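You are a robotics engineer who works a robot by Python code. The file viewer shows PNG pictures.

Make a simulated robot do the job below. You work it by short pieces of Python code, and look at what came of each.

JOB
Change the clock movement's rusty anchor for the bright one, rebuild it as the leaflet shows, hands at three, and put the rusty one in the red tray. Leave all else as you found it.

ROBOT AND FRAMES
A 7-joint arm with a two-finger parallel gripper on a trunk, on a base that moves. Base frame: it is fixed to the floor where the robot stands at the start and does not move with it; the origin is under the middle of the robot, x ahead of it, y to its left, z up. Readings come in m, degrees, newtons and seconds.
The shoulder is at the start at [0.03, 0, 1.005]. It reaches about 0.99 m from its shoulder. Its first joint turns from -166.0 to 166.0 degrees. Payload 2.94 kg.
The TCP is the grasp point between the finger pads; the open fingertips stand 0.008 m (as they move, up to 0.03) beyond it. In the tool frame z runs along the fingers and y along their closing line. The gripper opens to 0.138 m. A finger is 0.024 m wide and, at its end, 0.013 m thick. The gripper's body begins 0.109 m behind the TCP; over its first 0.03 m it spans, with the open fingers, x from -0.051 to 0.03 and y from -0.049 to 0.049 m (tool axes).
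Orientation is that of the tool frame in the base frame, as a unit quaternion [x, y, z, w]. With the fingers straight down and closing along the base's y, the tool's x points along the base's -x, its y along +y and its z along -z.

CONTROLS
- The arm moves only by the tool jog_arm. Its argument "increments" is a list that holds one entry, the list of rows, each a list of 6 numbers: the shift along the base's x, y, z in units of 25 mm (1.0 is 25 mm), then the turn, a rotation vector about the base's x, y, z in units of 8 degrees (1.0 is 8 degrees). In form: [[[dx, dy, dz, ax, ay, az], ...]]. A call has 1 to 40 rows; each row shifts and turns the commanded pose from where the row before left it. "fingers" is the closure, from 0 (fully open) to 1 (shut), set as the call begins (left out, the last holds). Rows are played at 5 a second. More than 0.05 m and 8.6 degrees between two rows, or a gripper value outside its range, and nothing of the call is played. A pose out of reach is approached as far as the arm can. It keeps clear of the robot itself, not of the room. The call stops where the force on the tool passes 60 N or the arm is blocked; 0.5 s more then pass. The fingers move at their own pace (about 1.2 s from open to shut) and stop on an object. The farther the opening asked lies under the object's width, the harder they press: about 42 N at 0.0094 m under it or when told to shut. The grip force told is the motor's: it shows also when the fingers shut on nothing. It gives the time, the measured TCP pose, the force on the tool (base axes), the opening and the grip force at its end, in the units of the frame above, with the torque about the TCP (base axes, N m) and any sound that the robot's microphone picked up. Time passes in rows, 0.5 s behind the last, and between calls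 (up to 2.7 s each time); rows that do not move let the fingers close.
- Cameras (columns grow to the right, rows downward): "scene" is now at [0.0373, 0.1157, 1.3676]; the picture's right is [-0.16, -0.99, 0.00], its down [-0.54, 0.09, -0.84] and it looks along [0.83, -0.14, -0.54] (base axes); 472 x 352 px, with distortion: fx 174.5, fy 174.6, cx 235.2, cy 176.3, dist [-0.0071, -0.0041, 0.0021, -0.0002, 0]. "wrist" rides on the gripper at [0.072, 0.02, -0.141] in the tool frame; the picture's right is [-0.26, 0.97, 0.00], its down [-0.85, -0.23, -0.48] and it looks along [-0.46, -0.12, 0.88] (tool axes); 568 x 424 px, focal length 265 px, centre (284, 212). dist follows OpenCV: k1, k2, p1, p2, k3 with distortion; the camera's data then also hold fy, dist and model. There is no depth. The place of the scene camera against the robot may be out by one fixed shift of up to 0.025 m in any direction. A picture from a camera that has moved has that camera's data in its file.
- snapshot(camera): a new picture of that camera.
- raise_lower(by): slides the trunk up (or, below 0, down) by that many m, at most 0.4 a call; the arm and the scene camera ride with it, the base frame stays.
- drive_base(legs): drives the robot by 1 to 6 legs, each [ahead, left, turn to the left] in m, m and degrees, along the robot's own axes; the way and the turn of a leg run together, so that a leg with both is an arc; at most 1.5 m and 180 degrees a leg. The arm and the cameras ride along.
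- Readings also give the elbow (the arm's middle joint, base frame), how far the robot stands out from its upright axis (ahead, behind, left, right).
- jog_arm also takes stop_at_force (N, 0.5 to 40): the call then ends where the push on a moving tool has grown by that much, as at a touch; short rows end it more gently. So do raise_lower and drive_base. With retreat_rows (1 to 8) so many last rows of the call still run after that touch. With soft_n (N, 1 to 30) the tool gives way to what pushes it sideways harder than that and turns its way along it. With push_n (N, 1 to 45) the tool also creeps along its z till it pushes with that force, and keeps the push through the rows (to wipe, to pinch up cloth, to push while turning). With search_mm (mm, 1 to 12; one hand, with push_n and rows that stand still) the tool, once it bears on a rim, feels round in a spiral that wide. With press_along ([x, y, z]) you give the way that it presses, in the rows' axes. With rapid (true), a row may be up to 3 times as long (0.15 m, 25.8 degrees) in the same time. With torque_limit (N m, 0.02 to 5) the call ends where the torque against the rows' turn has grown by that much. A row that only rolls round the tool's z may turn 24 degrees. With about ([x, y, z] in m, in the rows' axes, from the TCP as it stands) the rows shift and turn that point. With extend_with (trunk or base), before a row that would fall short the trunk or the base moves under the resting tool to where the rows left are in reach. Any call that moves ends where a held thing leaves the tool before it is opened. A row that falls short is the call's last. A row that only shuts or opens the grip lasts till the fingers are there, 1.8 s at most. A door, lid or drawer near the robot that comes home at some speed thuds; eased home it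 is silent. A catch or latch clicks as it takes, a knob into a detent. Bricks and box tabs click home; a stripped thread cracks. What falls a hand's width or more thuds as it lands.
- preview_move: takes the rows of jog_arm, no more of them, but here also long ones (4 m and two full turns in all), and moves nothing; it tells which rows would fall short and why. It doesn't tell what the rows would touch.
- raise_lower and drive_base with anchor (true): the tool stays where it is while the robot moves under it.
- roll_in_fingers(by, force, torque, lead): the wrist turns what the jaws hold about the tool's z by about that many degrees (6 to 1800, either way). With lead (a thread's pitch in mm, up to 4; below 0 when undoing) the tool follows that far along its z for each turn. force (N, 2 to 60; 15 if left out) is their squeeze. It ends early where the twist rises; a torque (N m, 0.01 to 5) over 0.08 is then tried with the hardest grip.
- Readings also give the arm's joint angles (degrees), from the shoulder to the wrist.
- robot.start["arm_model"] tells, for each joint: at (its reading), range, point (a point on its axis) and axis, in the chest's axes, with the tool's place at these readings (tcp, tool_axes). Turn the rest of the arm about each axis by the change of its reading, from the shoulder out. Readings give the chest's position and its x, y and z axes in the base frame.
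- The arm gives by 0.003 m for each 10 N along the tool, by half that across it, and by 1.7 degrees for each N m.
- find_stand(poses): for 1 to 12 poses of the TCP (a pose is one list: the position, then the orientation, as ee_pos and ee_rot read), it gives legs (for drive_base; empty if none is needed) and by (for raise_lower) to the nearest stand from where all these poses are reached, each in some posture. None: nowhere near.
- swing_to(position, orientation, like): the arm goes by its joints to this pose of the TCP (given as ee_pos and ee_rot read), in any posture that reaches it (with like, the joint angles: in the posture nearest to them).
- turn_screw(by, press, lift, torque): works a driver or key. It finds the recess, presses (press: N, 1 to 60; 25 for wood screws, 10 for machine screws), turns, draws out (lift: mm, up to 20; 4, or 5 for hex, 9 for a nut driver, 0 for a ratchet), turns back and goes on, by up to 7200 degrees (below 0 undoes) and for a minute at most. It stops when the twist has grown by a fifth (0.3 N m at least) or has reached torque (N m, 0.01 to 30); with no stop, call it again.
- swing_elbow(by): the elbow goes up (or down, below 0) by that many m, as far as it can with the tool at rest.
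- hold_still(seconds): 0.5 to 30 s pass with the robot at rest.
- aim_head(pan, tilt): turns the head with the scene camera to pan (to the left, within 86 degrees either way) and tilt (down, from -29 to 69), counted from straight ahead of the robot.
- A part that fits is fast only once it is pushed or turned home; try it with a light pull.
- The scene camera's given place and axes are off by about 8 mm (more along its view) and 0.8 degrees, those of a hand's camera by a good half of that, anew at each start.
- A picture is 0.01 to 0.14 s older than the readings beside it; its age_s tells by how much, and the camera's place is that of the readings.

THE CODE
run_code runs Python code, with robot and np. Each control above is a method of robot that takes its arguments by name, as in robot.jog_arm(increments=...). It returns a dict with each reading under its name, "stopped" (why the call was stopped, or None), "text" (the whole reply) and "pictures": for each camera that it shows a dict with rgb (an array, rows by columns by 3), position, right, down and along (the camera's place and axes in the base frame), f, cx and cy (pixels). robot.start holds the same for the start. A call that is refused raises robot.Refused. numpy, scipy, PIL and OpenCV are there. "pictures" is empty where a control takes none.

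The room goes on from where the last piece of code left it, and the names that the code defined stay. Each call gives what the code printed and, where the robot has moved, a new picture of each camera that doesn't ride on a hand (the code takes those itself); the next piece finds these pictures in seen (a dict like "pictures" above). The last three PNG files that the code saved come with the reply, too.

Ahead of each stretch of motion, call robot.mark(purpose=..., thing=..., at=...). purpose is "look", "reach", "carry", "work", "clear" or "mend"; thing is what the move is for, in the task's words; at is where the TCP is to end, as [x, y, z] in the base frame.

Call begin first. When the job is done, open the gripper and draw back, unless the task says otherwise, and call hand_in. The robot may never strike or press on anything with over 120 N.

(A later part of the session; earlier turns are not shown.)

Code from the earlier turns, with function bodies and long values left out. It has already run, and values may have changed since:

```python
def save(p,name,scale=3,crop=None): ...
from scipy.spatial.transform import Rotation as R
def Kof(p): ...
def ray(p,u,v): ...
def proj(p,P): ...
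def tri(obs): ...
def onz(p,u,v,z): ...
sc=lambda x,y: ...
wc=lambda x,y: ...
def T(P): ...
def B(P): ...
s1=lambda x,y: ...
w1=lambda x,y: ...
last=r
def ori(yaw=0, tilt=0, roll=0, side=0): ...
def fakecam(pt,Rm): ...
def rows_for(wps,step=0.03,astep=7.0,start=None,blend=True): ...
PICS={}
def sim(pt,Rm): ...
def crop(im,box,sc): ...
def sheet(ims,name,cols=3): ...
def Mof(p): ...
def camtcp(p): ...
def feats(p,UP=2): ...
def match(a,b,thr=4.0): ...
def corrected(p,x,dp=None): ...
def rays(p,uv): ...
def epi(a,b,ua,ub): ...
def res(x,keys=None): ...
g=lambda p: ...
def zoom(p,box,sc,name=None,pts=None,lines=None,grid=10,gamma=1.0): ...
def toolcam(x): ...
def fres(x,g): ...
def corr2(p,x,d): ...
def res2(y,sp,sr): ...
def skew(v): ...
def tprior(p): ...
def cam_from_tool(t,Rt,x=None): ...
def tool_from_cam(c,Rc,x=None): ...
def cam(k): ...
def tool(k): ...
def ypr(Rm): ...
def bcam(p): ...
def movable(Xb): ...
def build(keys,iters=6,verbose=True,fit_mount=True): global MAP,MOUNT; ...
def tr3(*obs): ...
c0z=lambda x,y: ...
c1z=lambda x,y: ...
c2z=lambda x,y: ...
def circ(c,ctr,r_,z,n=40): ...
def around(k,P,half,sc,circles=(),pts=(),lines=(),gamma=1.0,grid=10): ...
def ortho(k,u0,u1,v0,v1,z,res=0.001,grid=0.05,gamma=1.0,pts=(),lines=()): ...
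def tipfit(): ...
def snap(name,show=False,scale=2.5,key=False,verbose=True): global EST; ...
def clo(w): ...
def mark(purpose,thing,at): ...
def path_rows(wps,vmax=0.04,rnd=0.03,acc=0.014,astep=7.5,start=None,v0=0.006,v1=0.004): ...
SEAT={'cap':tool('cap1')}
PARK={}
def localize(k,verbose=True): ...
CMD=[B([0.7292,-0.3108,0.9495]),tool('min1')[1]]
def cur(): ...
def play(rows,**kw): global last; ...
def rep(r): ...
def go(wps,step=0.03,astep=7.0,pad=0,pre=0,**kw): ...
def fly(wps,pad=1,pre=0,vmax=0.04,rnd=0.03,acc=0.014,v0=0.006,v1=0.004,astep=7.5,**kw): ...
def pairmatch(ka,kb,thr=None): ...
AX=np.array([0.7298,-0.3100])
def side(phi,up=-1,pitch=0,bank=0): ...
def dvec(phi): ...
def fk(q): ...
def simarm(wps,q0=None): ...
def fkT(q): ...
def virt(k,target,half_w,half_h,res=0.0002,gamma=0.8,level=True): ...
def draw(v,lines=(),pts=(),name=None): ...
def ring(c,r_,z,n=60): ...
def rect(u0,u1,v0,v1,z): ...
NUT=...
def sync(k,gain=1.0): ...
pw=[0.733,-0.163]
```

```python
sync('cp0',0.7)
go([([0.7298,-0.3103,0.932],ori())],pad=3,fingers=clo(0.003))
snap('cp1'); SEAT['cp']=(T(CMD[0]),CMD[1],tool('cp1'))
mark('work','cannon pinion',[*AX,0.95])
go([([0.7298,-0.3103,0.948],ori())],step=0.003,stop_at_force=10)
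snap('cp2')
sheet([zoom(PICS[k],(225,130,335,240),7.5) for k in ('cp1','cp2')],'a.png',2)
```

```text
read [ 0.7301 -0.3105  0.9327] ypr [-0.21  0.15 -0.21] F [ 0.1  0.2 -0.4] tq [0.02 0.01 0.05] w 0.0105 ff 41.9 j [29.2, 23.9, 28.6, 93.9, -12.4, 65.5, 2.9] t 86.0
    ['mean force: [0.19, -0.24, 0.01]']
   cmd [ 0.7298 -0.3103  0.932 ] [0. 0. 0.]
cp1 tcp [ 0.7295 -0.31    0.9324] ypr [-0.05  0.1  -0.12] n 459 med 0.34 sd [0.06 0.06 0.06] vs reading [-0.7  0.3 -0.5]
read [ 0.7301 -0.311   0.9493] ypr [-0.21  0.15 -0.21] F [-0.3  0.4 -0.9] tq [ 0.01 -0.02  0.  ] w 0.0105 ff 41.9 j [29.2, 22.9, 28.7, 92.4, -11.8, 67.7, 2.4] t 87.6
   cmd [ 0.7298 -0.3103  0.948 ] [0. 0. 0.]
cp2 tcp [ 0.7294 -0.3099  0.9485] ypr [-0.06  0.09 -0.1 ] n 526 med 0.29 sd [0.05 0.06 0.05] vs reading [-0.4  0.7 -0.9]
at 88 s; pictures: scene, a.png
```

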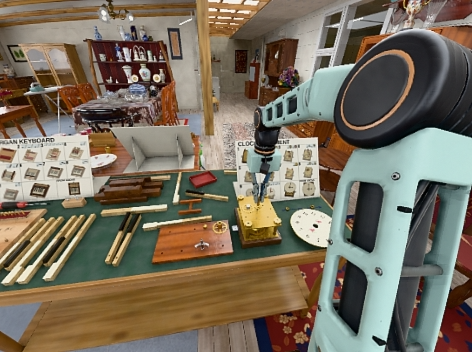

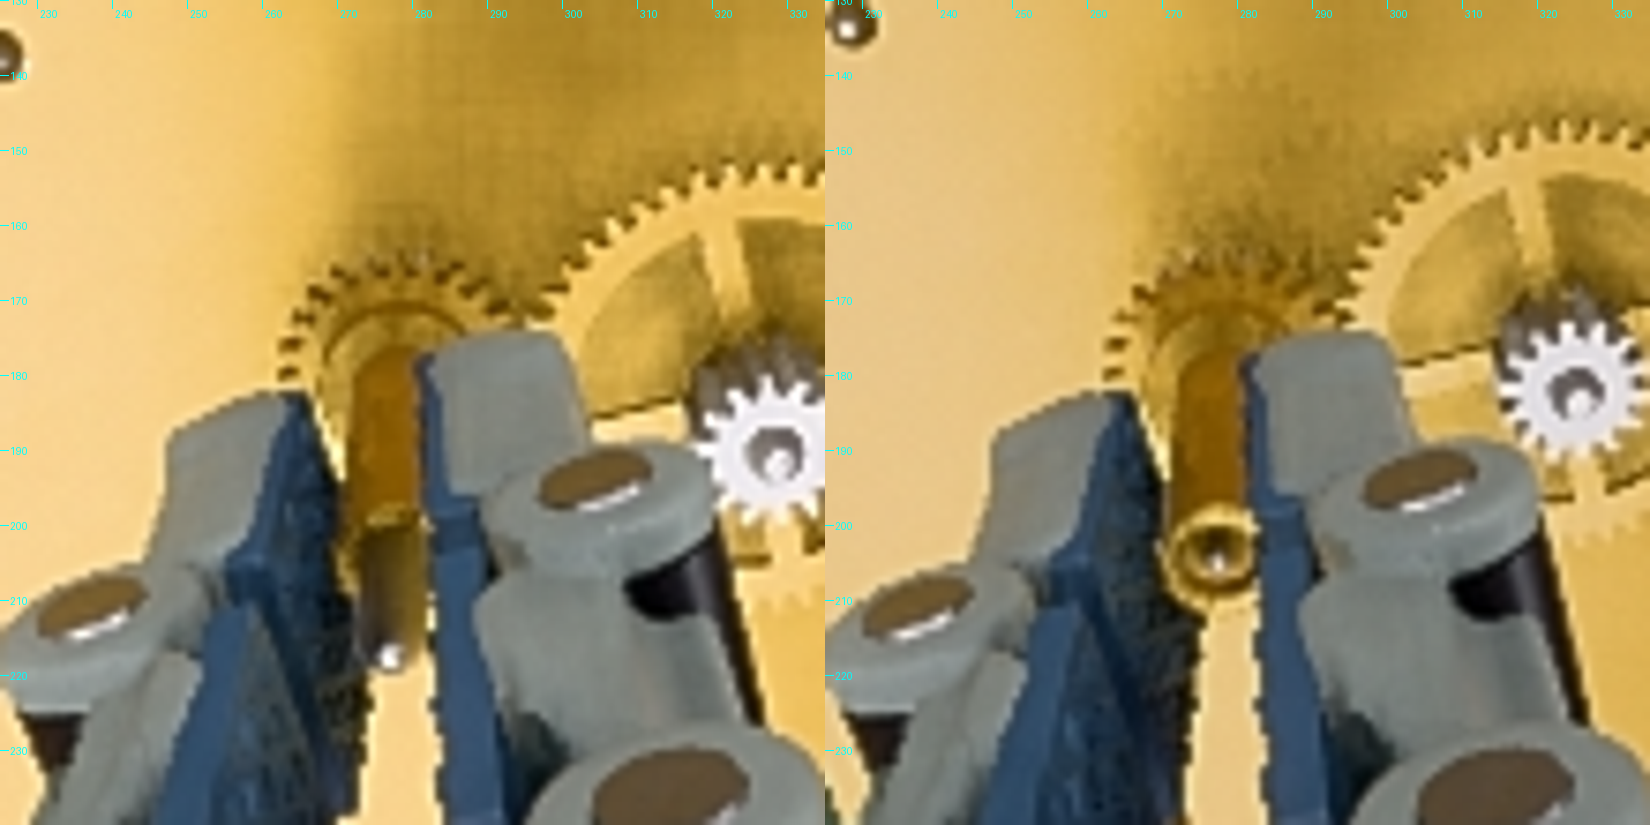

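```python
pp=[0.677,-0.168]
mark('carry','cannon pinion',[*pp,0.852])
fly([([0.7298,-0.3103,1.03],ori()),([*pp,1.0],ori()),([*pp,0.861],ori())],rnd=[0.025,0.05],vmax=0.035)
go([([*pp,0.845],ori())],step=0.002,stop_at_force=2.5)
snap('cp3'); PARK['cp']=(T(CMD[0]),CMD[1],tool('cp3'))
mark('clear','cannon pinion',[*pp,0.90])
go([],pad=2,fingers=clo(0.024))
snap('cp4',show=True)
n=NUT['nl']
mark('reach','near left nut',[*n,0.909])
fly([([*pp,0.95],ori()),([*n,0.955],ori()),([*n,0.9095],ori())],rnd=[0.04,0.02],fingers=clo(0.041))
snap('nl0',key=True)
around('nl0',[*n,0.885],70,8,[(n,0.0125,0.888)],pts=[[*n,0.888]]).save('a.png')
```

```text
read [ 0.6765 -0.1677  0.861 ] ypr [-0.21  0.15 -0.21] F [0.8 0.3 0. ] tq [-0.02  0.02  0.03] w 0.0105 ff 41.7 j [16.1, 22.6, 31.9, 109.7, -15.0, 51.9, 23.5] t 90.4
   cmd [ 0.677 -0.168  0.861] [ 0.  0. -0.]
read [ 0.6768 -0.1675  0.8515] ypr [-0.21  0.15 -0.21] F [-0.6  0.7  0.4] tq [-0.01  0.    0.01] w 0.0105 ff 42.2 j [15.7, 23.4, 31.4, 110.2, -15.7, 50.6, 24.0] t 92.3
    ["stopped in row 7: the force on the tool changed by as much as was asked; the commanded pose now lies on the row's line, as far along as the tool got"]
   cmd [ 0.677  -0.168   0.8515] [ 0.  0. -0.]
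cp3 tcp [ 0.6767 -0.1678  0.8524] ypr [-0.06  0.08 -0.11] n 96 med 0.65 sd [0.28 0.24 0.25] vs reading [-0.2 -0.  -0.3]
   weak -> readings [ 0.6769 -0.1678  0.8527] [-0.05  0.09 -0.13]
read [ 0.6768 -0.1675  0.8515] ypr [-0.21  0.15 -0.21] F [ 0.8  0.3 -1.1] tq [ 0.04 -0.   -0.01] w 0.0231 ff 0.4 j [15.7, 23.5, 31.4, 110.2, -15.7, 50.6, 24.0] t 93.0
    ['mean force: [-0.1, 0.05, 0.04]']
   cmd [ 0.677  -0.168   0.8515] [ 0.  0. -0.]
cp4 tcp [ 0.6765 -0.1679  0.8525] ypr [-0.07  0.07 -0.11] n 91 med 0.61 sd [0.28 0.27 0.24] vs reading [-0.4 -0.1 -0.2]
   weak -> readings [ 0.6769 -0.1678  0.8527] [-0.05  0.1  -0.13]
read [ 0.6587 -0.2578  0.9086] ypr [-0.21  0.15 -0.21] F [-0.3 -0.7  0.5] tq [ 0.    0.   -0.01] w 0.0403 ff 0.1 j [26.7, 13.7, 28.8, 111.4, -7.9, 56.9, 6.0] t 95.1
   cmd [ 0.6577 -0.258   0.9095] [0. 0. 0.]
nl0 tcp [ 0.658  -0.2576  0.9097] ypr [-0.09  0.13 -0.08] n 255 med 0.48 sd [0.15 0.16 0.12] vs reading [-0.2  0.1 -0.1]
at 95 s; pictures: scene, cp4.png, a.png
```

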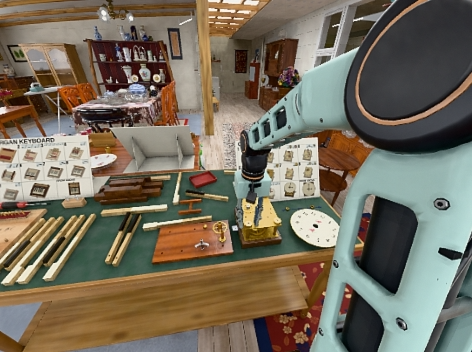

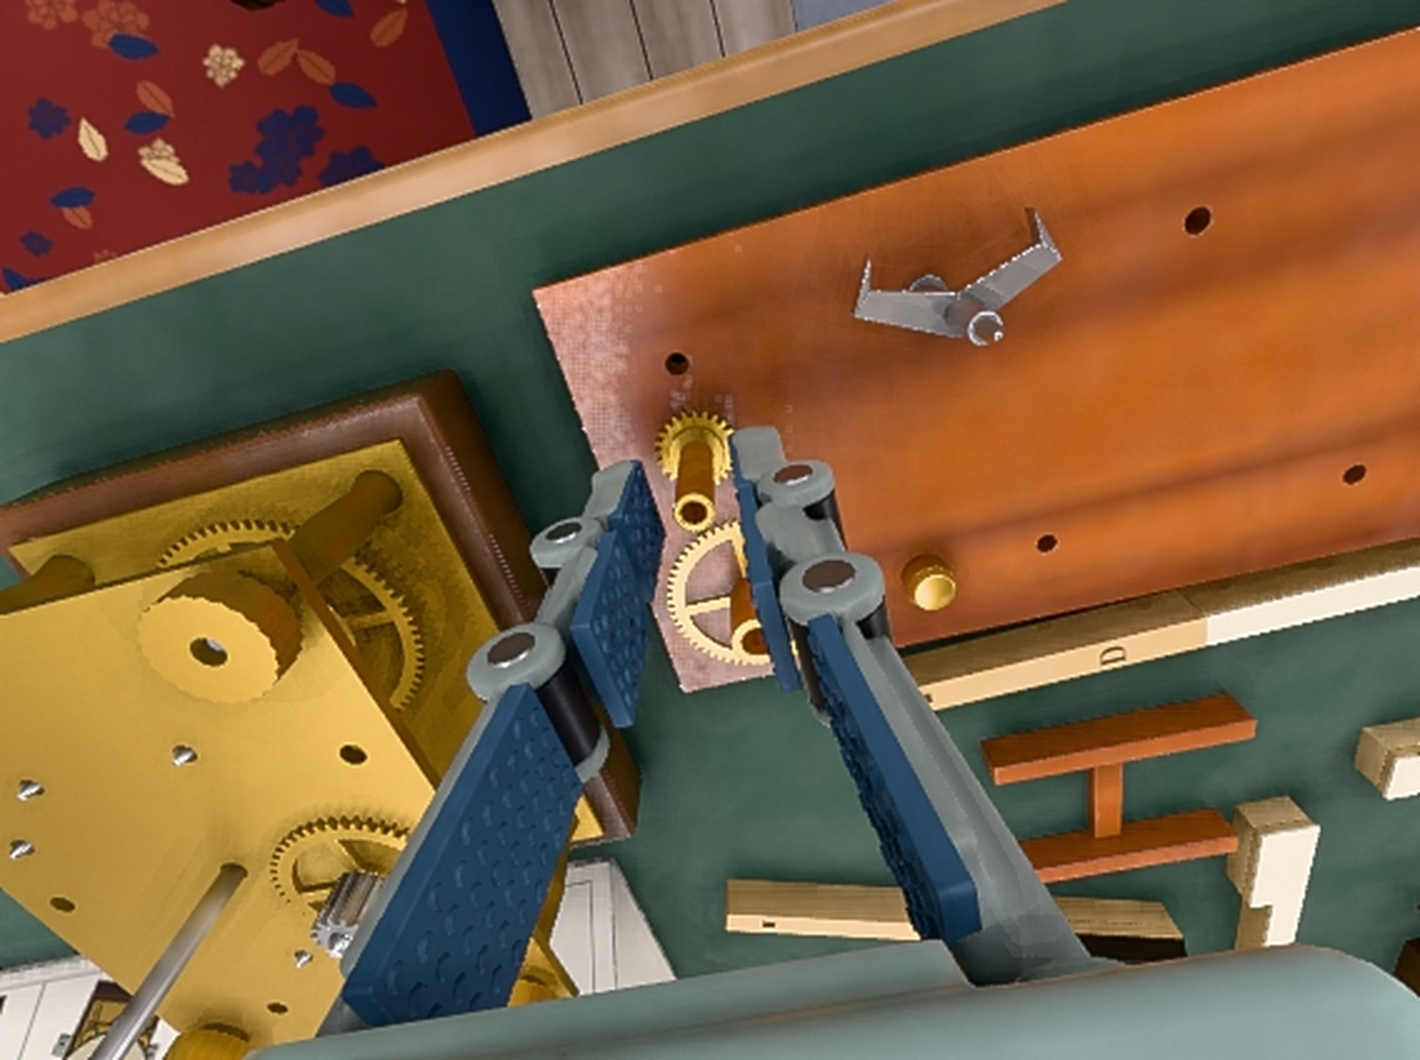

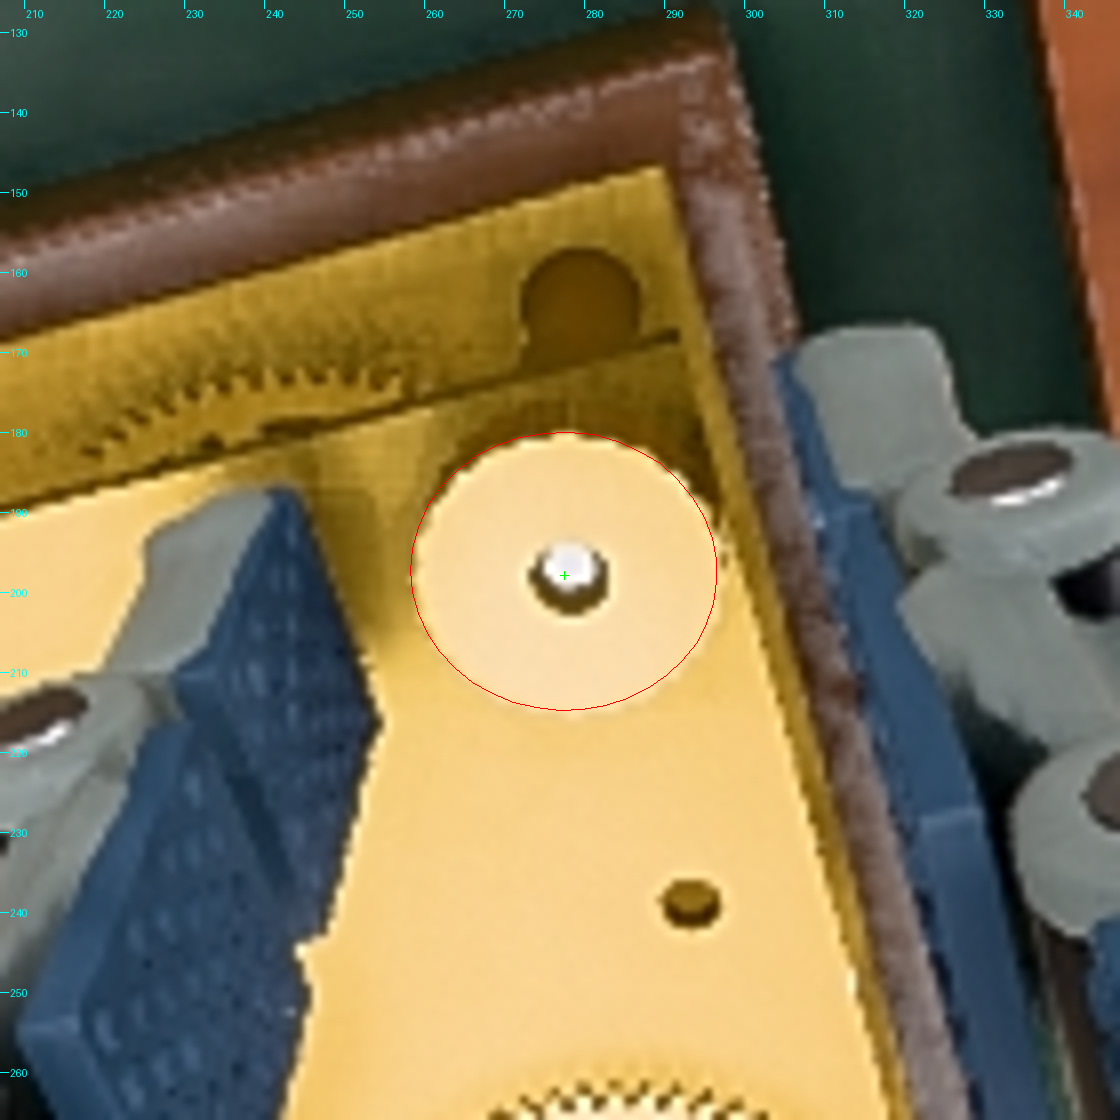

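```python
go([([*n,0.908],ori())],pad=3,fingers=clo(0.017))
snap('nl1'); SEAT['nl']=(T(CMD[0]),CMD[1],tool('nl1'))
mark('work','near left nut',[*n,0.92])
go([([*n,0.918],ori())],step=0.002,stop_at_force=12)
snap('nl2')
sheet([zoom(PICS[k],(225,140,335,250),7.5) for k in ('nl1','nl2')],'a.png',2)
```

```text
read [ 0.6584 -0.257   0.908 ] ypr [-0.21  0.15 -0.21] F [-0.7 -0.7  0.8] tq [-0.01  0.02  0.02] w 0.0262 ff 35.8 j [26.6, 13.8, 28.7, 111.6, -8.0, 56.6, 6.2] t 95.9
    ['mean force: [0.11, 0.13, 0.84]']
   cmd [ 0.6577 -0.258   0.908 ] [0. 0. 0.]
nl1 tcp [ 0.6578 -0.2575  0.9083] ypr [-0.05  0.11 -0.1 ] n 262 med 0.45 sd [0.14 0.16 0.11] vs reading [-0.1 -0.8  0.3]
read [ 0.6584 -0.257   0.908 ] ypr [-0.21  0.15 -0.21] F [-1.6  0.1 -0.3] tq [-0.02  0.02  0.03] w 0.0262 ff 35.8 j [26.5, 13.9, 28.6, 111.6, -8.0, 56.6, 6.1] t 97.2
    ["stopped in row 4: the force on the tool changed by as much as was asked; the commanded pose now lies on the row's line, as far along as the tool got"]
   cmd [ 0.6577 -0.258   0.908 ] [0. 0. 0.]
nl2 tcp [ 0.6579 -0.2575  0.9082] ypr [-0.07  0.13 -0.1 ] n 259 med 0.42 sd [0.14 0.16 0.12] vs reading [-0.  -0.7  0.2]
at 97 s; pictures: scene, a.png
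```

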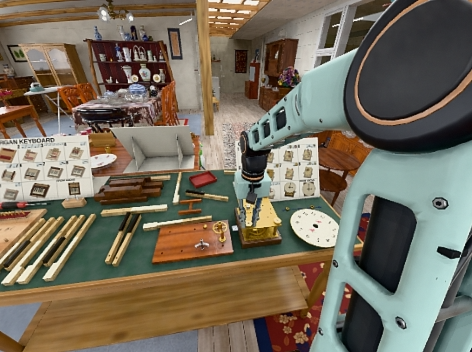

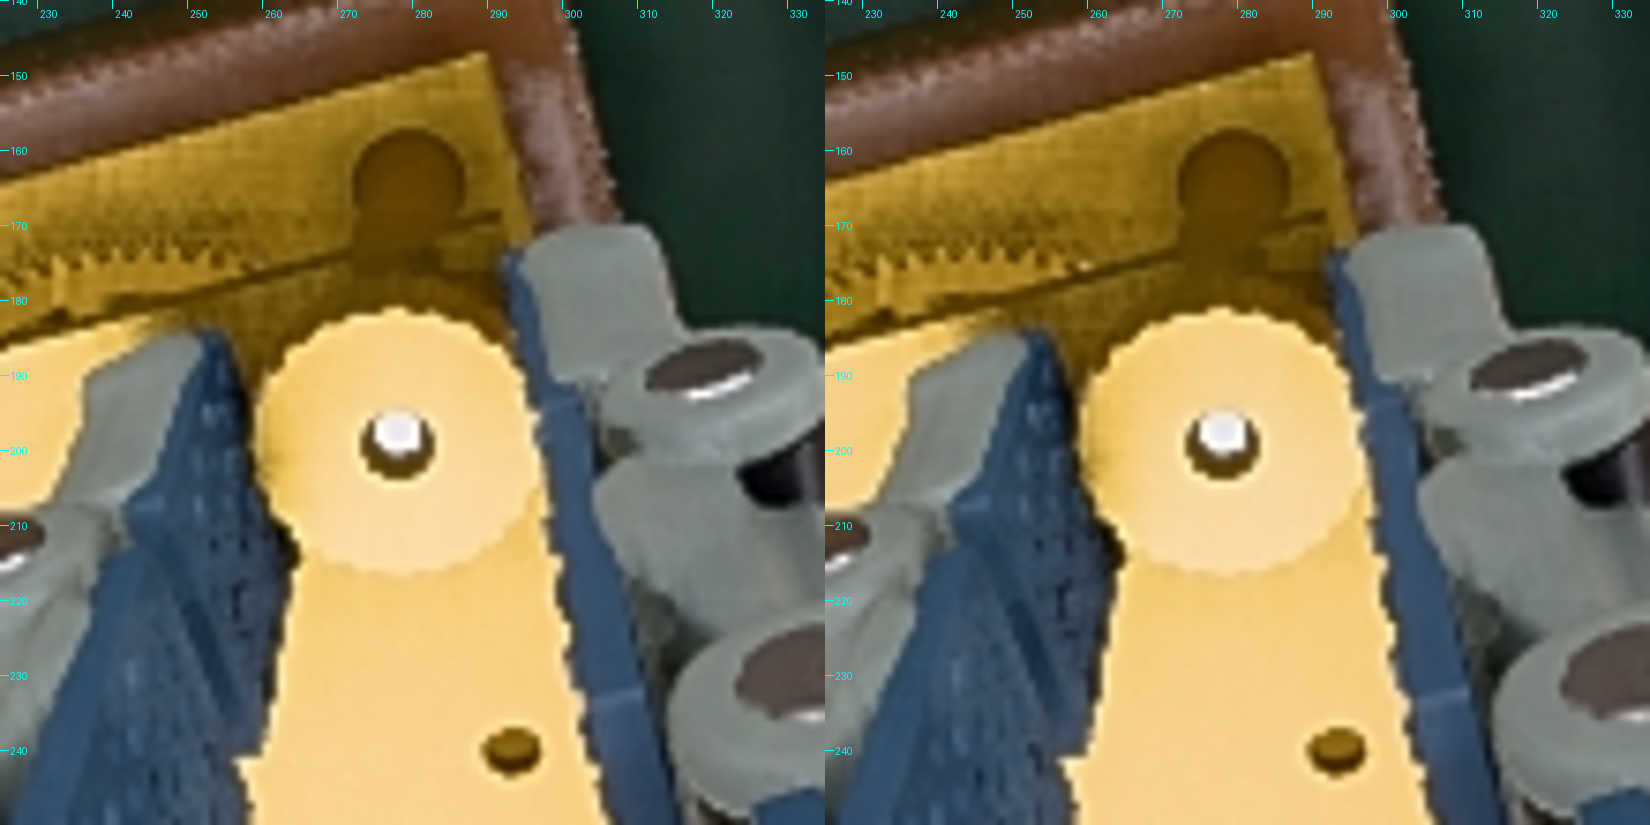

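```python
def roll(**kw):
    global last
    last=robot.roll_in_fingers(**kw);rep(last);CMD[0],CMD[1]=np.array(last['ee_pos']),R.from_quat(last['ee_rot']);print({k:v for k,v in last.items() if k not in('text','pictures','time','ee_pos','ee_rot','contact_force','torque','grip_width','finger_force','joint angles','elbow','trunk travel left (down, up)','robot x, y, heading','stands out','chest position','chest axes','head pan, tilt')});return last
roll(by=-720,force=20,torque=0.6,lead=-1.0)
snap('nl3',show=True)
around('nl3',[*n,0.885],50,9,[(n,0.0125,0.888)],pts=[[*n,0.888]]).save('a.png')
```

```text
read [ 0.6582 -0.2581  0.9093] ypr [-179.87   -0.14    0.91] F [-0.6 -0.6 -1. ] tq [ 0.01  0.01 -0.01] w 0.0389 ff 0.0 j [57.7, 27.4, 71.0, 111.6, -30.3, 62.7, -153.7] t 143.2
    ['mean force: [0.01, 0.12, 0.1]', 'fingers rolled: -720.0', 'strokes: 5']
{'stopped': None, 'mean force': [0.01, 0.12, 0.1], 'fingers rolled': -720.0, 'strokes': 5}
nl3 tcp [ 0.6583 -0.2578  0.9102] ypr [-179.87   -0.08    0.92] n 15 med 1.71 sd [0.34 0.44 0.54] vs reading [-0.5 -0.3  0.1]
   weak -> readings [ 0.6588 -0.2574  0.9101] [-179.88   -0.06    0.9 ]
at 143 s; pictures: scene, nl3.png, a.png
```

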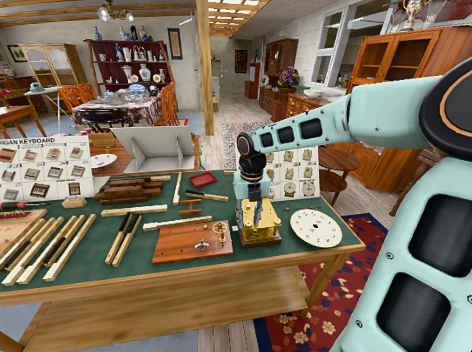

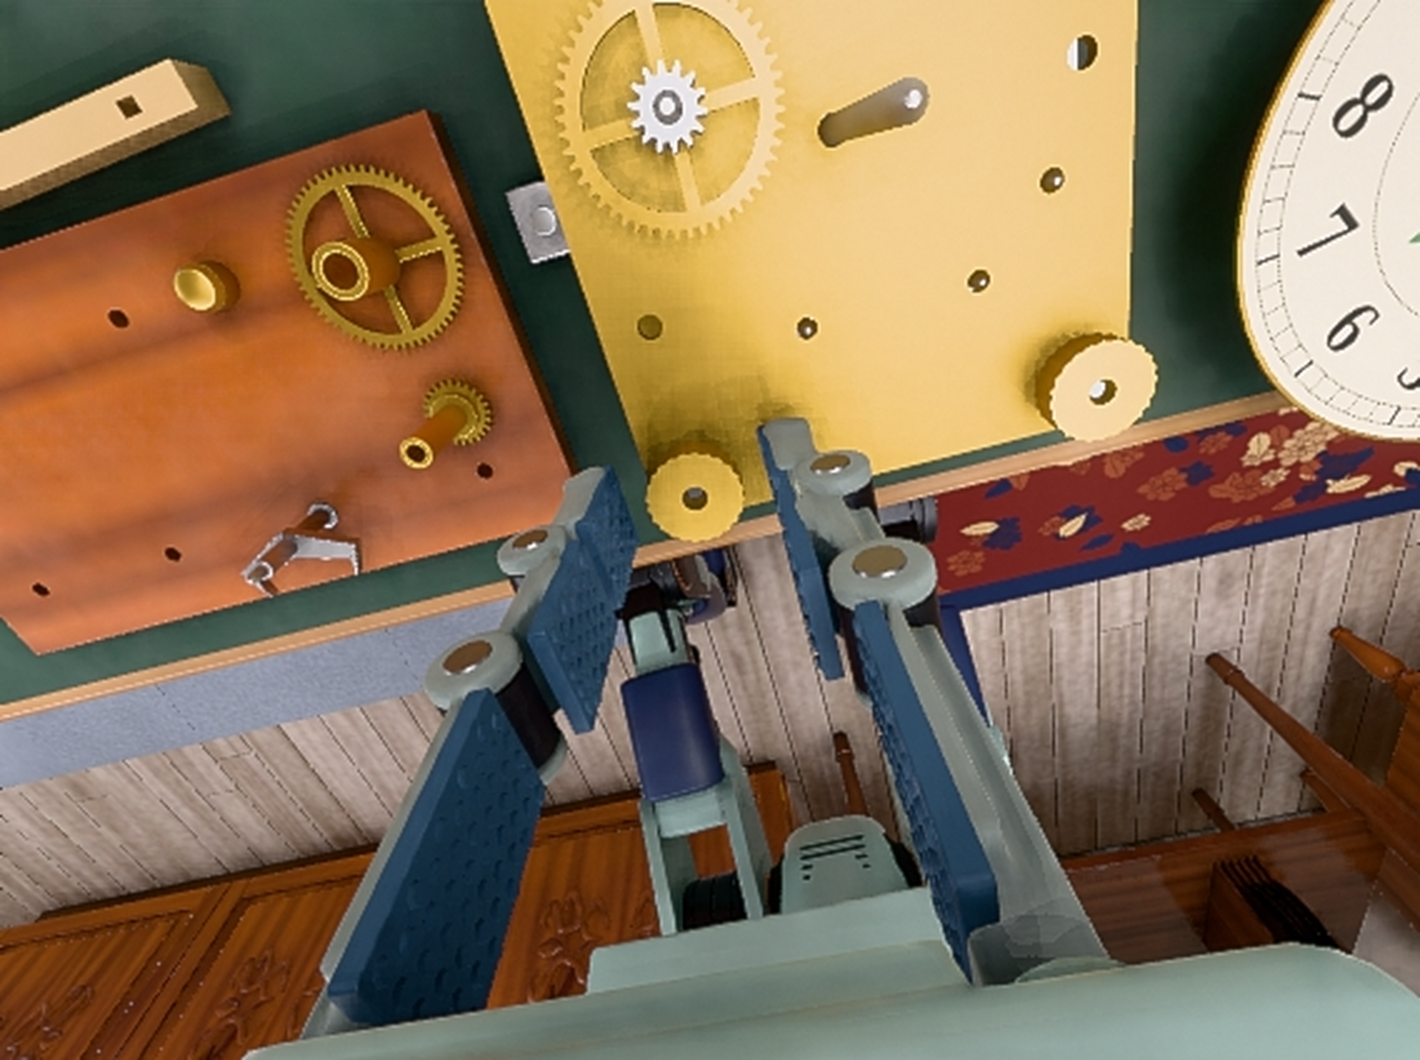

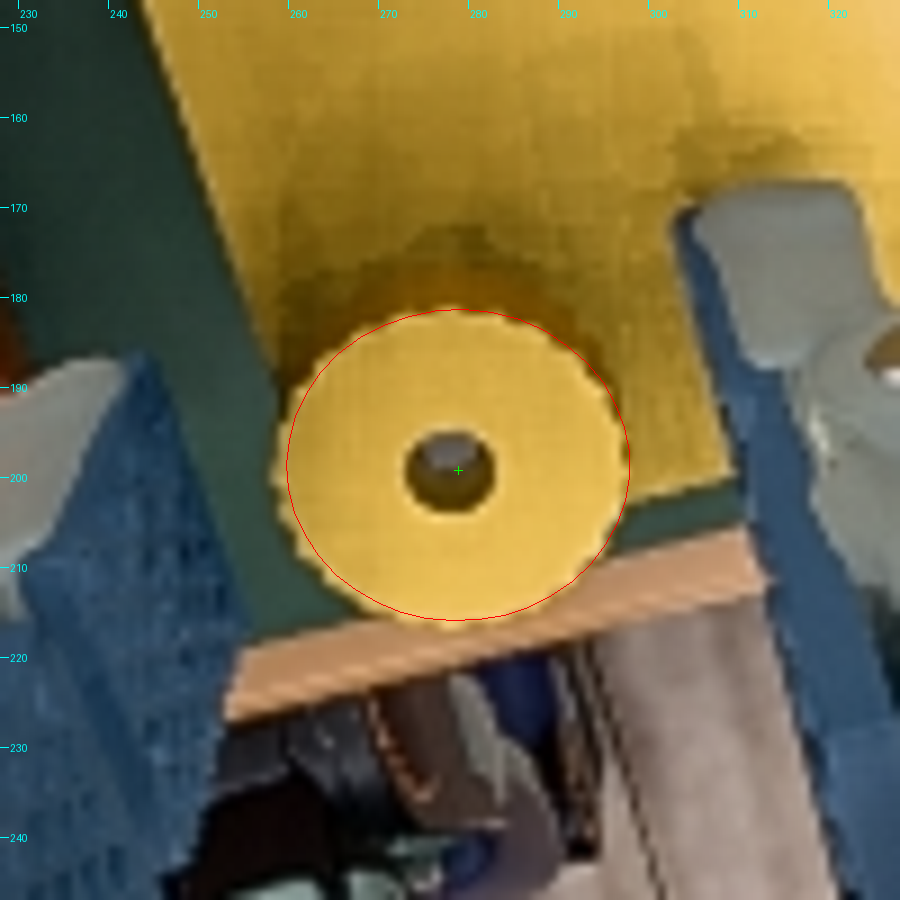

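```python
import time
def spin_rows(deg,step=24,dz=0,ramp=(0.35,0.7)):
    """rows that roll about the vertical by deg (+ = counter-clockwise from above), eased at both ends"""
    r_=list(ramp);n_=max(0,int(np.ceil(abs(deg)/step-2*sum(r_))));w=np.array(r_+[1]*n_+r_[::-1]);w=w/w.sum()
    ax=-CMD[1].apply([0,0,1])
    return [[0,0,float(dz*x/0.025)]+[float(y_) for y_ in ax*deg*x/8] for x in w]
CMD[0],CMD[1]=B([*n,0.910]),ori(180)
rows=spin_rows(-340,23.5);print(len(rows))
print(robot.preview_move(increments=[rows])['text'])
t_=time.time();play(rows+[[0.]*6]);print(time.time()-t_)
snap('nl4')
around('nl4',[*n,0.89],50,9,[(n,0.0125,0.890)],pts=[[*n,0.890]]).save('a.png')
```

```text
17
every row is in reach
read [ 0.6569 -0.2581  0.9098] ypr [-160.17   -0.33    0.98] F [-0.1  0.4  0.3] tq [0.01 0.01 0.  ] w 0.0389 ff 0.1 j [10.7, 12.4, 11.0, 111.8, -3.9, 56.1, 162.6] t 147.1
   cmd [ 0.6577 -0.258   0.91  ] [-160.    0.    0.]
2.8945841789245605
nl4 not located 3
   weak -> readings [ 0.6576 -0.258   0.9099] [-160.15   -0.3     0.86]
at 147 s; pictures: scene, a.png
```

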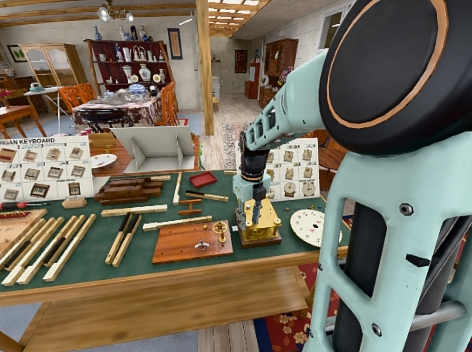

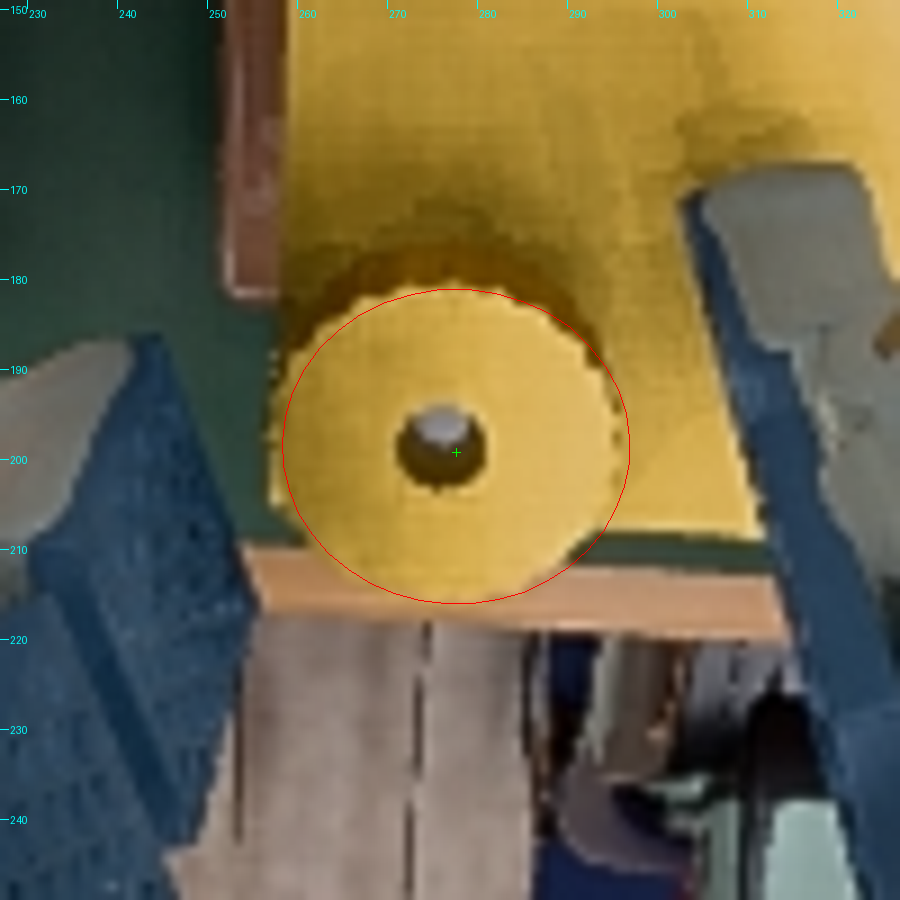

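```python
n=NUT['nl']=np.array([0.6578,-0.2575])
CMD[0],CMD[1]=B(tool('nl4')[0]),tool('nl4')[1]
go([([*n,0.910],ori(-160))],pad=2,fingers=clo(0.020))
play(spin_rows(340,15,dz=0.001)+[[0.]*6]*2)
snap('nl5')
go([([*n,0.917],ori(180))],step=0.003,stop_at_force=5)
snap('nl6')
sheet([zoom(PICS[k],(235,155,325,245),9) for k in ('nl5','nl6')],'a.png',2)
```

```text
read [ 0.6579 -0.2574  0.9096] ypr [-159.8     0.18    0.18] F [-0.4  0.3  1.3] tq [ 0.01  0.03 -0.02] w 0.0237 ff 19.7 j [11.3, 12.3, 11.1, 111.9, -2.9, 55.9, 161.3] t 148.2
    ['mean force: [-0.22, 0.38, -0.22]']
   cmd [ 0.6578 -0.2575  0.91  ] [-160.    0.    0.]
read [ 0.6569 -0.2573  0.9115] ypr [-179.86    0.1     0.13] F [0.5 0.3 3.3] tq [0.04 0.01 0.04] w 0.0237 ff 19.7 j [58.5, 26.7, 70.9, 111.7, -28.9, 62.0, -155.4] t 154.3
    ['mean force: [-0.22, -0.06, 0.17]']
   cmd [ 0.6578 -0.2575  0.911 ] [180.   0.   0.]
nl5 tcp [ 0.6577 -0.2582  0.9116] ypr [-179.72    0.14    0.11] n 15 med 1.97 sd [0.31 0.43 0.52] vs reading [-0.2 -0.3 -0.5]
   weak -> readings [ 0.658  -0.2579  0.9122] [-179.73    0.15    0.09]
read [ 0.6569 -0.2573  0.9115] ypr [-179.86   -0.03    0.23] F [-0.7 -0.4  0.3] tq [-0.02  0.05  0.02] w 0.0237 ff 19.6 j [58.5, 26.7, 70.8, 111.7, -28.9, 62.0, -155.4] t 155.3
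    ["stopped in row 2: the force on the tool changed by as much as was asked; the commanded pose now lies on the row's line, as far along as the tool got"]
   cmd [ 0.6578 -0.2575  0.9115] [180.   0.   0.]
nl6 tcp [ 0.6578 -0.2581  0.9119] ypr [-179.75    0.08    0.16] n 16 med 2.59 sd [0.31 0.44 0.56] vs reading [-0.1 -0.3 -0.3]
   weak -> readings [ 0.658  -0.2579  0.9121] [-179.75    0.08    0.15]
at 155 s; pictures: scene, a.png
```

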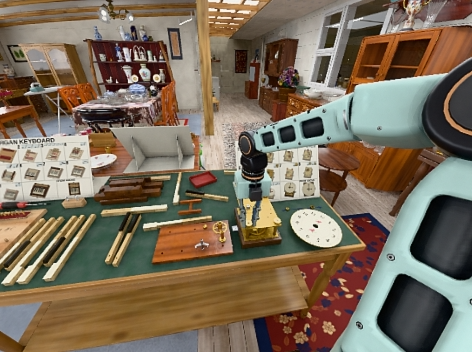

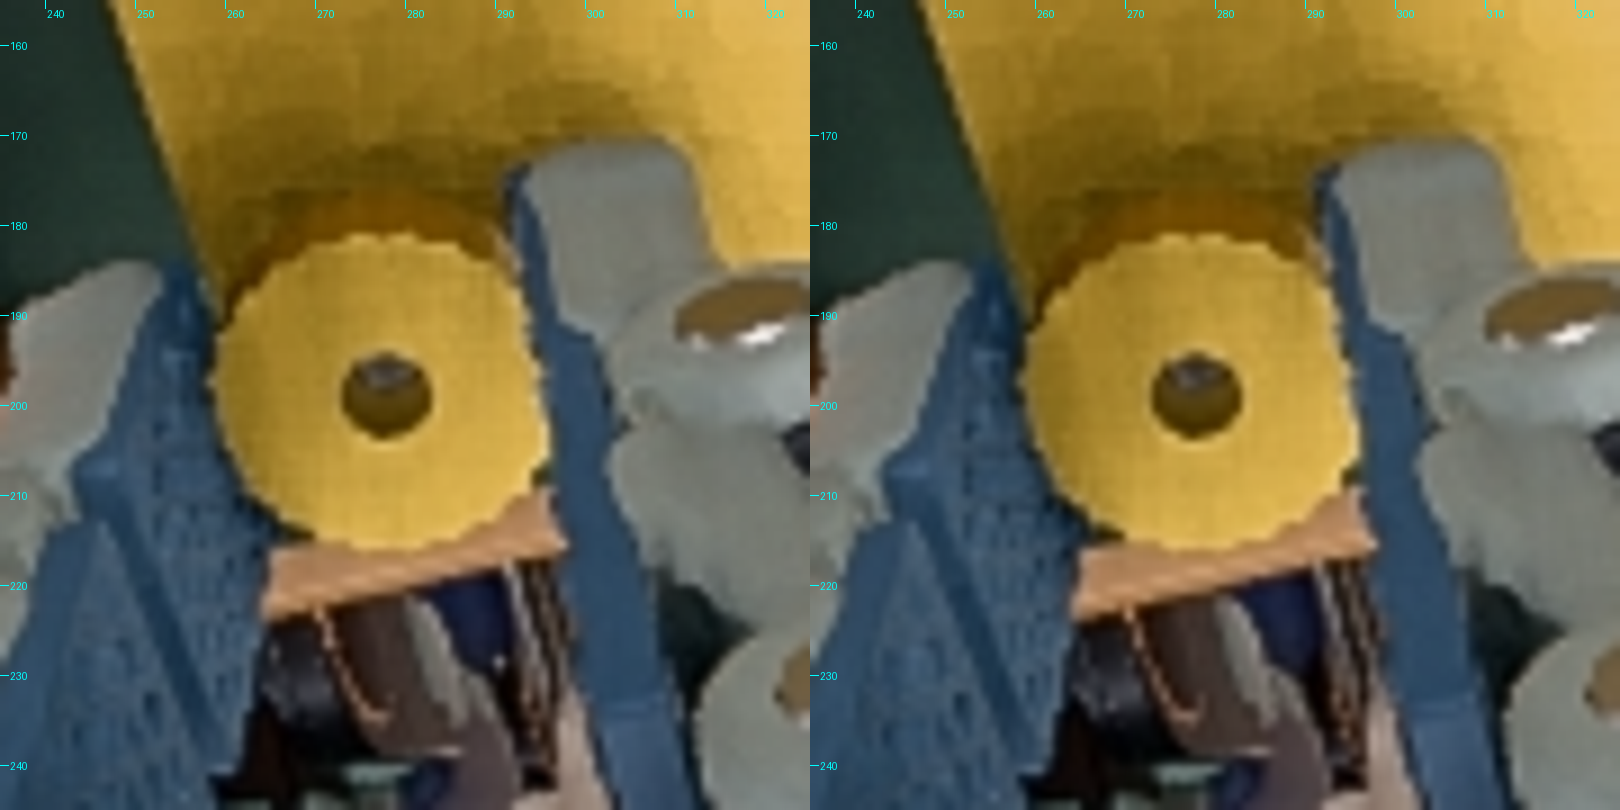

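```python
PITCH=0.00125
def undo_stroke(n,z,deg=340,pull=0.0016,back=True):
    """z: TCP height that matches the nut now"""
    if back:
        play([[0.]*6]+spin_rows(-deg,23.5,dz=z-T(CMD[0])[2]),fingers=clo(0.040))
    z1=z+PITCH*deg/360
    r_=play([[0.]*6]+spin_rows(deg,18,dz=z1+pull-T(CMD[0])[2])+[[0.]*6]*3,fingers=clo(0.019))
    return z1,r_['mean force'][2]
z=0.9118;tot=1060
for i in range(3):
    z,fz=undo_stroke(n,z);tot+=340;print('total',tot,'z',z,'fz',fz)
    if fz>-1.5 or last['stopped']: break
snap('nl7')
zoom(PICS['nl7'],(235,155,325,245),9,'a.png')
```

```text
read [ 0.6585 -0.2563  0.9104] ypr [-160.02    0.36    0.  ] F [ 0.3  1.1 -0.3] tq [ 0.01 -0.01  0.01] w 0.0395 ff 0.1 j [11.0, 12.1, 10.8, 111.9, -2.5, 55.9, 161.2] t 159.6
   cmd [ 0.6578 -0.2575  0.9118] [-160.    0.    0.]
read [ 0.6574 -0.2591  0.9107] ypr [-179.64    0.47   -0.04] F [ 1.7 -2.8 -6.5] tq [-0.13 -0.04  0.01] w 0.0259 ff 28.0 j [58.1, 25.2, 69.5, 112.0, -27.2, 61.0, -156.8] t 165.1
    ['mean force: [2.28, -1.78, -5.96]']
   cmd [ 0.6578 -0.2575  0.9146] [180.   0.   0.]
total 1400 z 0.9129805555555556 fz -5.96
read [ 0.6567 -0.2571  0.9096] ypr [-160.17    0.54    0.18] F [ 0.4 -0.4  0.3] tq [0.   0.   0.01] w 0.0401 ff 0.1 j [8.6, 11.8, 8.0, 112.1, -1.8, 55.9, 160.6] t 170.2
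   cmd [ 0.6578 -0.2575  0.913 ] [-160.    0.    0.]
read [ 0.6584 -0.2568  0.9134] ypr [-179.98    0.29    0.39] F [-1.8 -1.9 -1. ] tq [-0.08  0.02 -0.02] w 0.0242 ff 22.6 j [56.5, 24.2, 67.7, 111.6, -26.2, 61.2, -157.4] t 175.8
    ['mean force: [-0.28, -1.55, -0.4]']
   cmd [ 0.6578 -0.2575  0.9158] [180.   0.   0.]
total 1740 z 0.9141611111111111 fz -0.4
nl7 tcp [ 0.658  -0.2568  0.9133] ypr [-179.97    0.27    0.41] n 19 med 2.43 sd [0.28 0.39 0.48] vs reading [-0.4 -0.2 -0.5]
   weak -> readings [ 0.6584 -0.2566  0.9138] [-179.97    0.28    0.4 ]
at 176 s; pictures: scene, a.png
```

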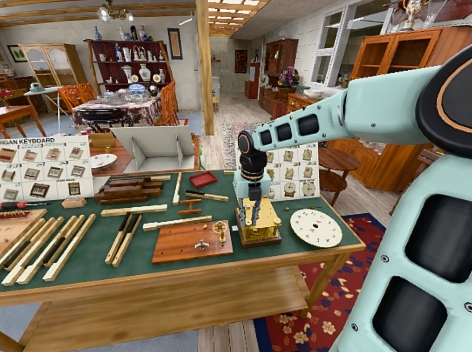

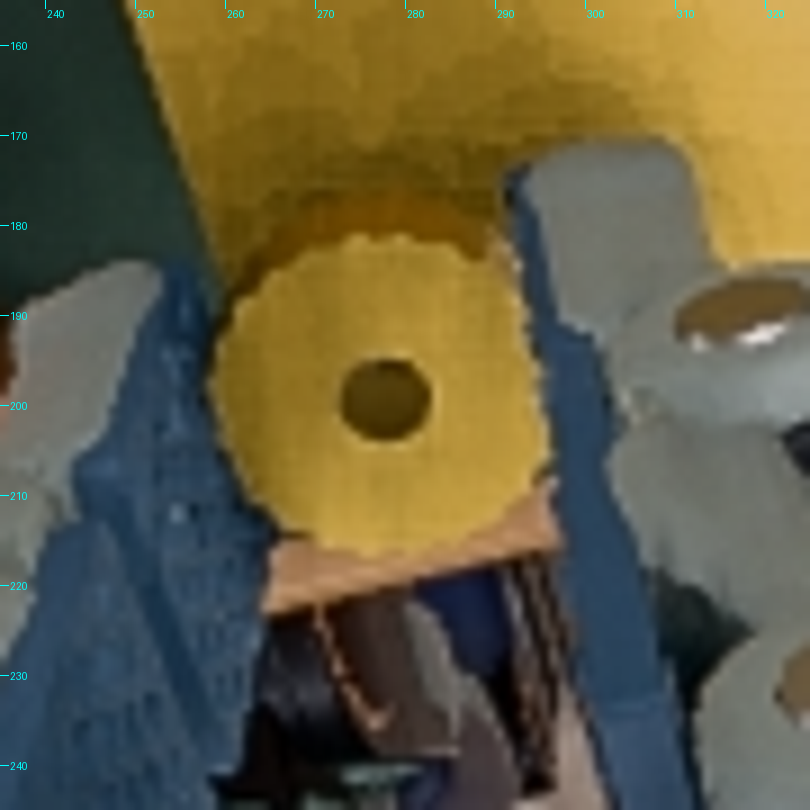

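```python
CMD[0]=B([0.658,-0.2572,0.9134])
go([([*n,0.924],ori(180))],step=0.003,stop_at_force=6)
snap('nl8')
zoom(PICS['nl8'],(235,145,325,235),9,'a.png')
```

```text
read [ 0.658  -0.2586  0.9232] ypr [179.91   0.31   0.28] F [-0.1  0.   0. ] tq [-0.01  0.01 -0.05] w 0.0242 ff 22.4 j [57.9, 23.2, 68.8, 110.8, -24.9, 62.4, -158.5] t 177.0
   cmd [ 0.6578 -0.2575  0.924 ] [180.   0.   0.]
nl8 tcp [ 0.6577 -0.2577  0.9236] ypr [-179.98    0.36    0.32] n 21 med 1.8 sd [0.33 0.44 0.51] vs reading [-0.8  0.2 -0.1]
   weak -> readings [ 0.6584 -0.2579  0.9237] [-179.98    0.39    0.32]
at 177 s; pictures: scene, a.png
```

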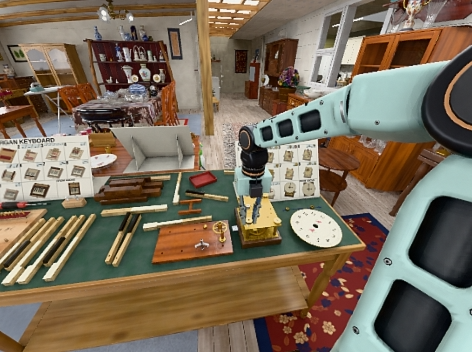

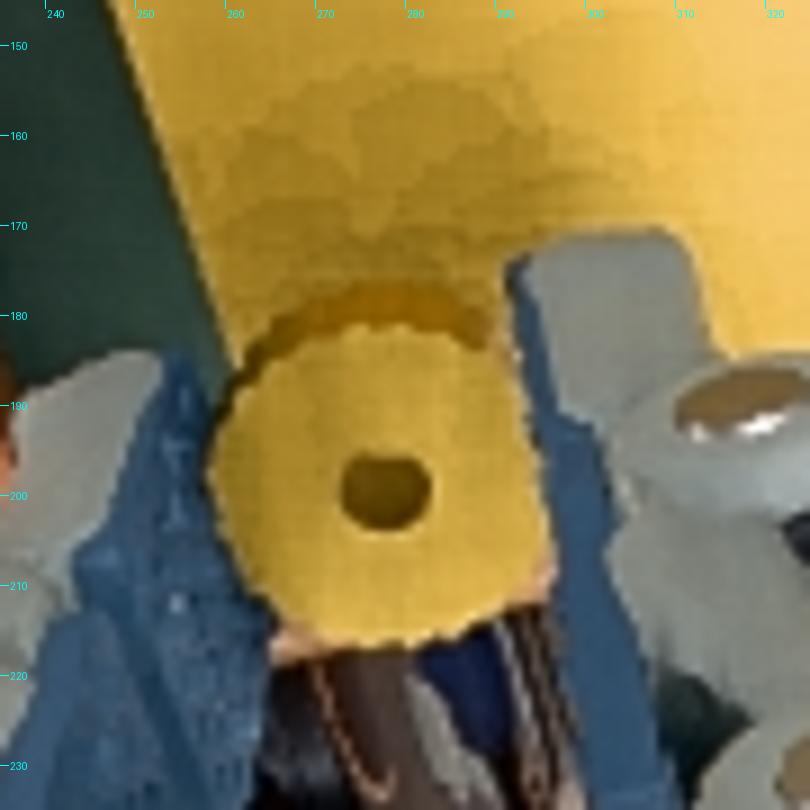

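```python
PN={'nl':[0.635,0.050],'nr':[0.635,-0.008],'fl':[0.72,0.050],'fr':[0.72,-0.018]}
def resync(k=None,g=0.8):
    if k: t,Rt=tool(k);t=B(t)
    else: t,Rt=np.array(last['ee_pos']),R.from_quat(last['ee_rot'])
    CMD[0]=CMD[0]+g*(t-CMD[0]);CMD[1]=R.from_rotvec((Rt*CMD[1].inv()).as_rotvec()*g)*CMD[1]
def park_nut(k,yaw0=180):
    n=NUT[k];q=np.array(PN[k]);mark('carry','nut',[*q,0.828]);zt=0.965 if k[1]=='l' else 0.995
    fly([([*n,zt],ori(yaw0-15)),([*(n+q)/2,zt],ori(yaw0/2)),([*q,0.93],ori(12)),([*q,0.837],ori(0))],rnd=[0.02,0.05,0.04],astep=8.4)
    go([([*q,0.821],ori())],step=0.002,stop_at_force=2.5)
    snap(k+'_p0',verbose=False);resync(k+'_p0',0.5);PARK[k]=(T(CMD[0]),CMD[1],tool(k+'_p0'))
    mark('clear','nut',[*q,0.87]);go([],pad=1,fingers=clo(0.040));snap(k+'_p1',verbose=False)
def reach_nut(k,yaw=-160):
    n=NUT[k];q=T(CMD[0])[:2];mark('reach','nut',[*n,0.908]);zt=0.96 if k[1]=='l' else 0.99
    fly([([*q,0.93],ori(-12)),([*(n+q)/2,zt],ori(yaw/2)),([*n,zt],ori(yaw+15)),([*n,0.909],ori(yaw))],rnd=[0.04,0.05,0.02],astep=8.4)
    snap(k+'0');return around(k+'0',[*n,0.885],50,8,[(n,0.0125,0.888)],pts=[[*n,0.888]])
resync('nl8')
park_nut('nl');im=reach_nut('nr')
sheet([zoom(PICS['nl_p1'],(180,100,380,300),4),im],'a.png',2)
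```

```text
read [0.6327 0.0493 0.8378] ypr [ 0.02 -0.23 -0.03] F [-0.2 -0.  -0.5] tq [ 0.02 -0.04 -0.03] w 0.0242 ff 23.2 j [-12.4, 32.1, 32.3, 100.8, -21.0, 53.1, 53.8] t 182.5
   cmd [0.635 0.05  0.837] [-0.  0.  0.]
read [0.6343 0.0502 0.8272] ypr [ 0.02 -0.23 -0.03] F [-0.   1.6 -0.6] tq [ 0.    0.04 -0.01] w 0.0242 ff 23.1 j [-12.9, 33.1, 31.7, 101.1, -21.6, 51.8, 54.1] t 184.5
    ["stopped in row 8: the force on the tool changed by as much as was asked; the commanded pose now lies on the row's line, as far along as the tool got"]
   cmd [0.635  0.05   0.8272] [-0.  0.  0.]
read [0.6343 0.0502 0.8272] ypr [ 0.02 -0.23 -0.03] F [ 0.1 -0.1 -0.2] tq [-0.04  0.    0.01] w 0.0393 ff 0.4 j [-12.9, 33.1, 31.7, 101.1, -21.6, 51.8, 54.2] t 185.0
    ['mean force: [0.29, -0.05, -0.18]']
   cmd [0.6348 0.0504 0.8273] [ 0.03 -0.11 -0.01]
read [ 0.658  -0.361   0.9082] ypr [-159.91   -0.18   -0.18] F [ 0.4 -0.3 -0.9] tq [ 0.   -0.03 -0.03] w 0.0394 ff 0.1 j [14.7, 14.6, -0.7, 108.6, 0.3, 57.0, 144.6] t 190.0
   cmd [ 0.6577 -0.362   0.909 ] [-160.    0.    0.]
nr0 not located 1
   weak -> readings [ 0.6582 -0.3612  0.9084] [-159.92   -0.22   -0.26]
at 190 s; pictures: scene, a.png
```

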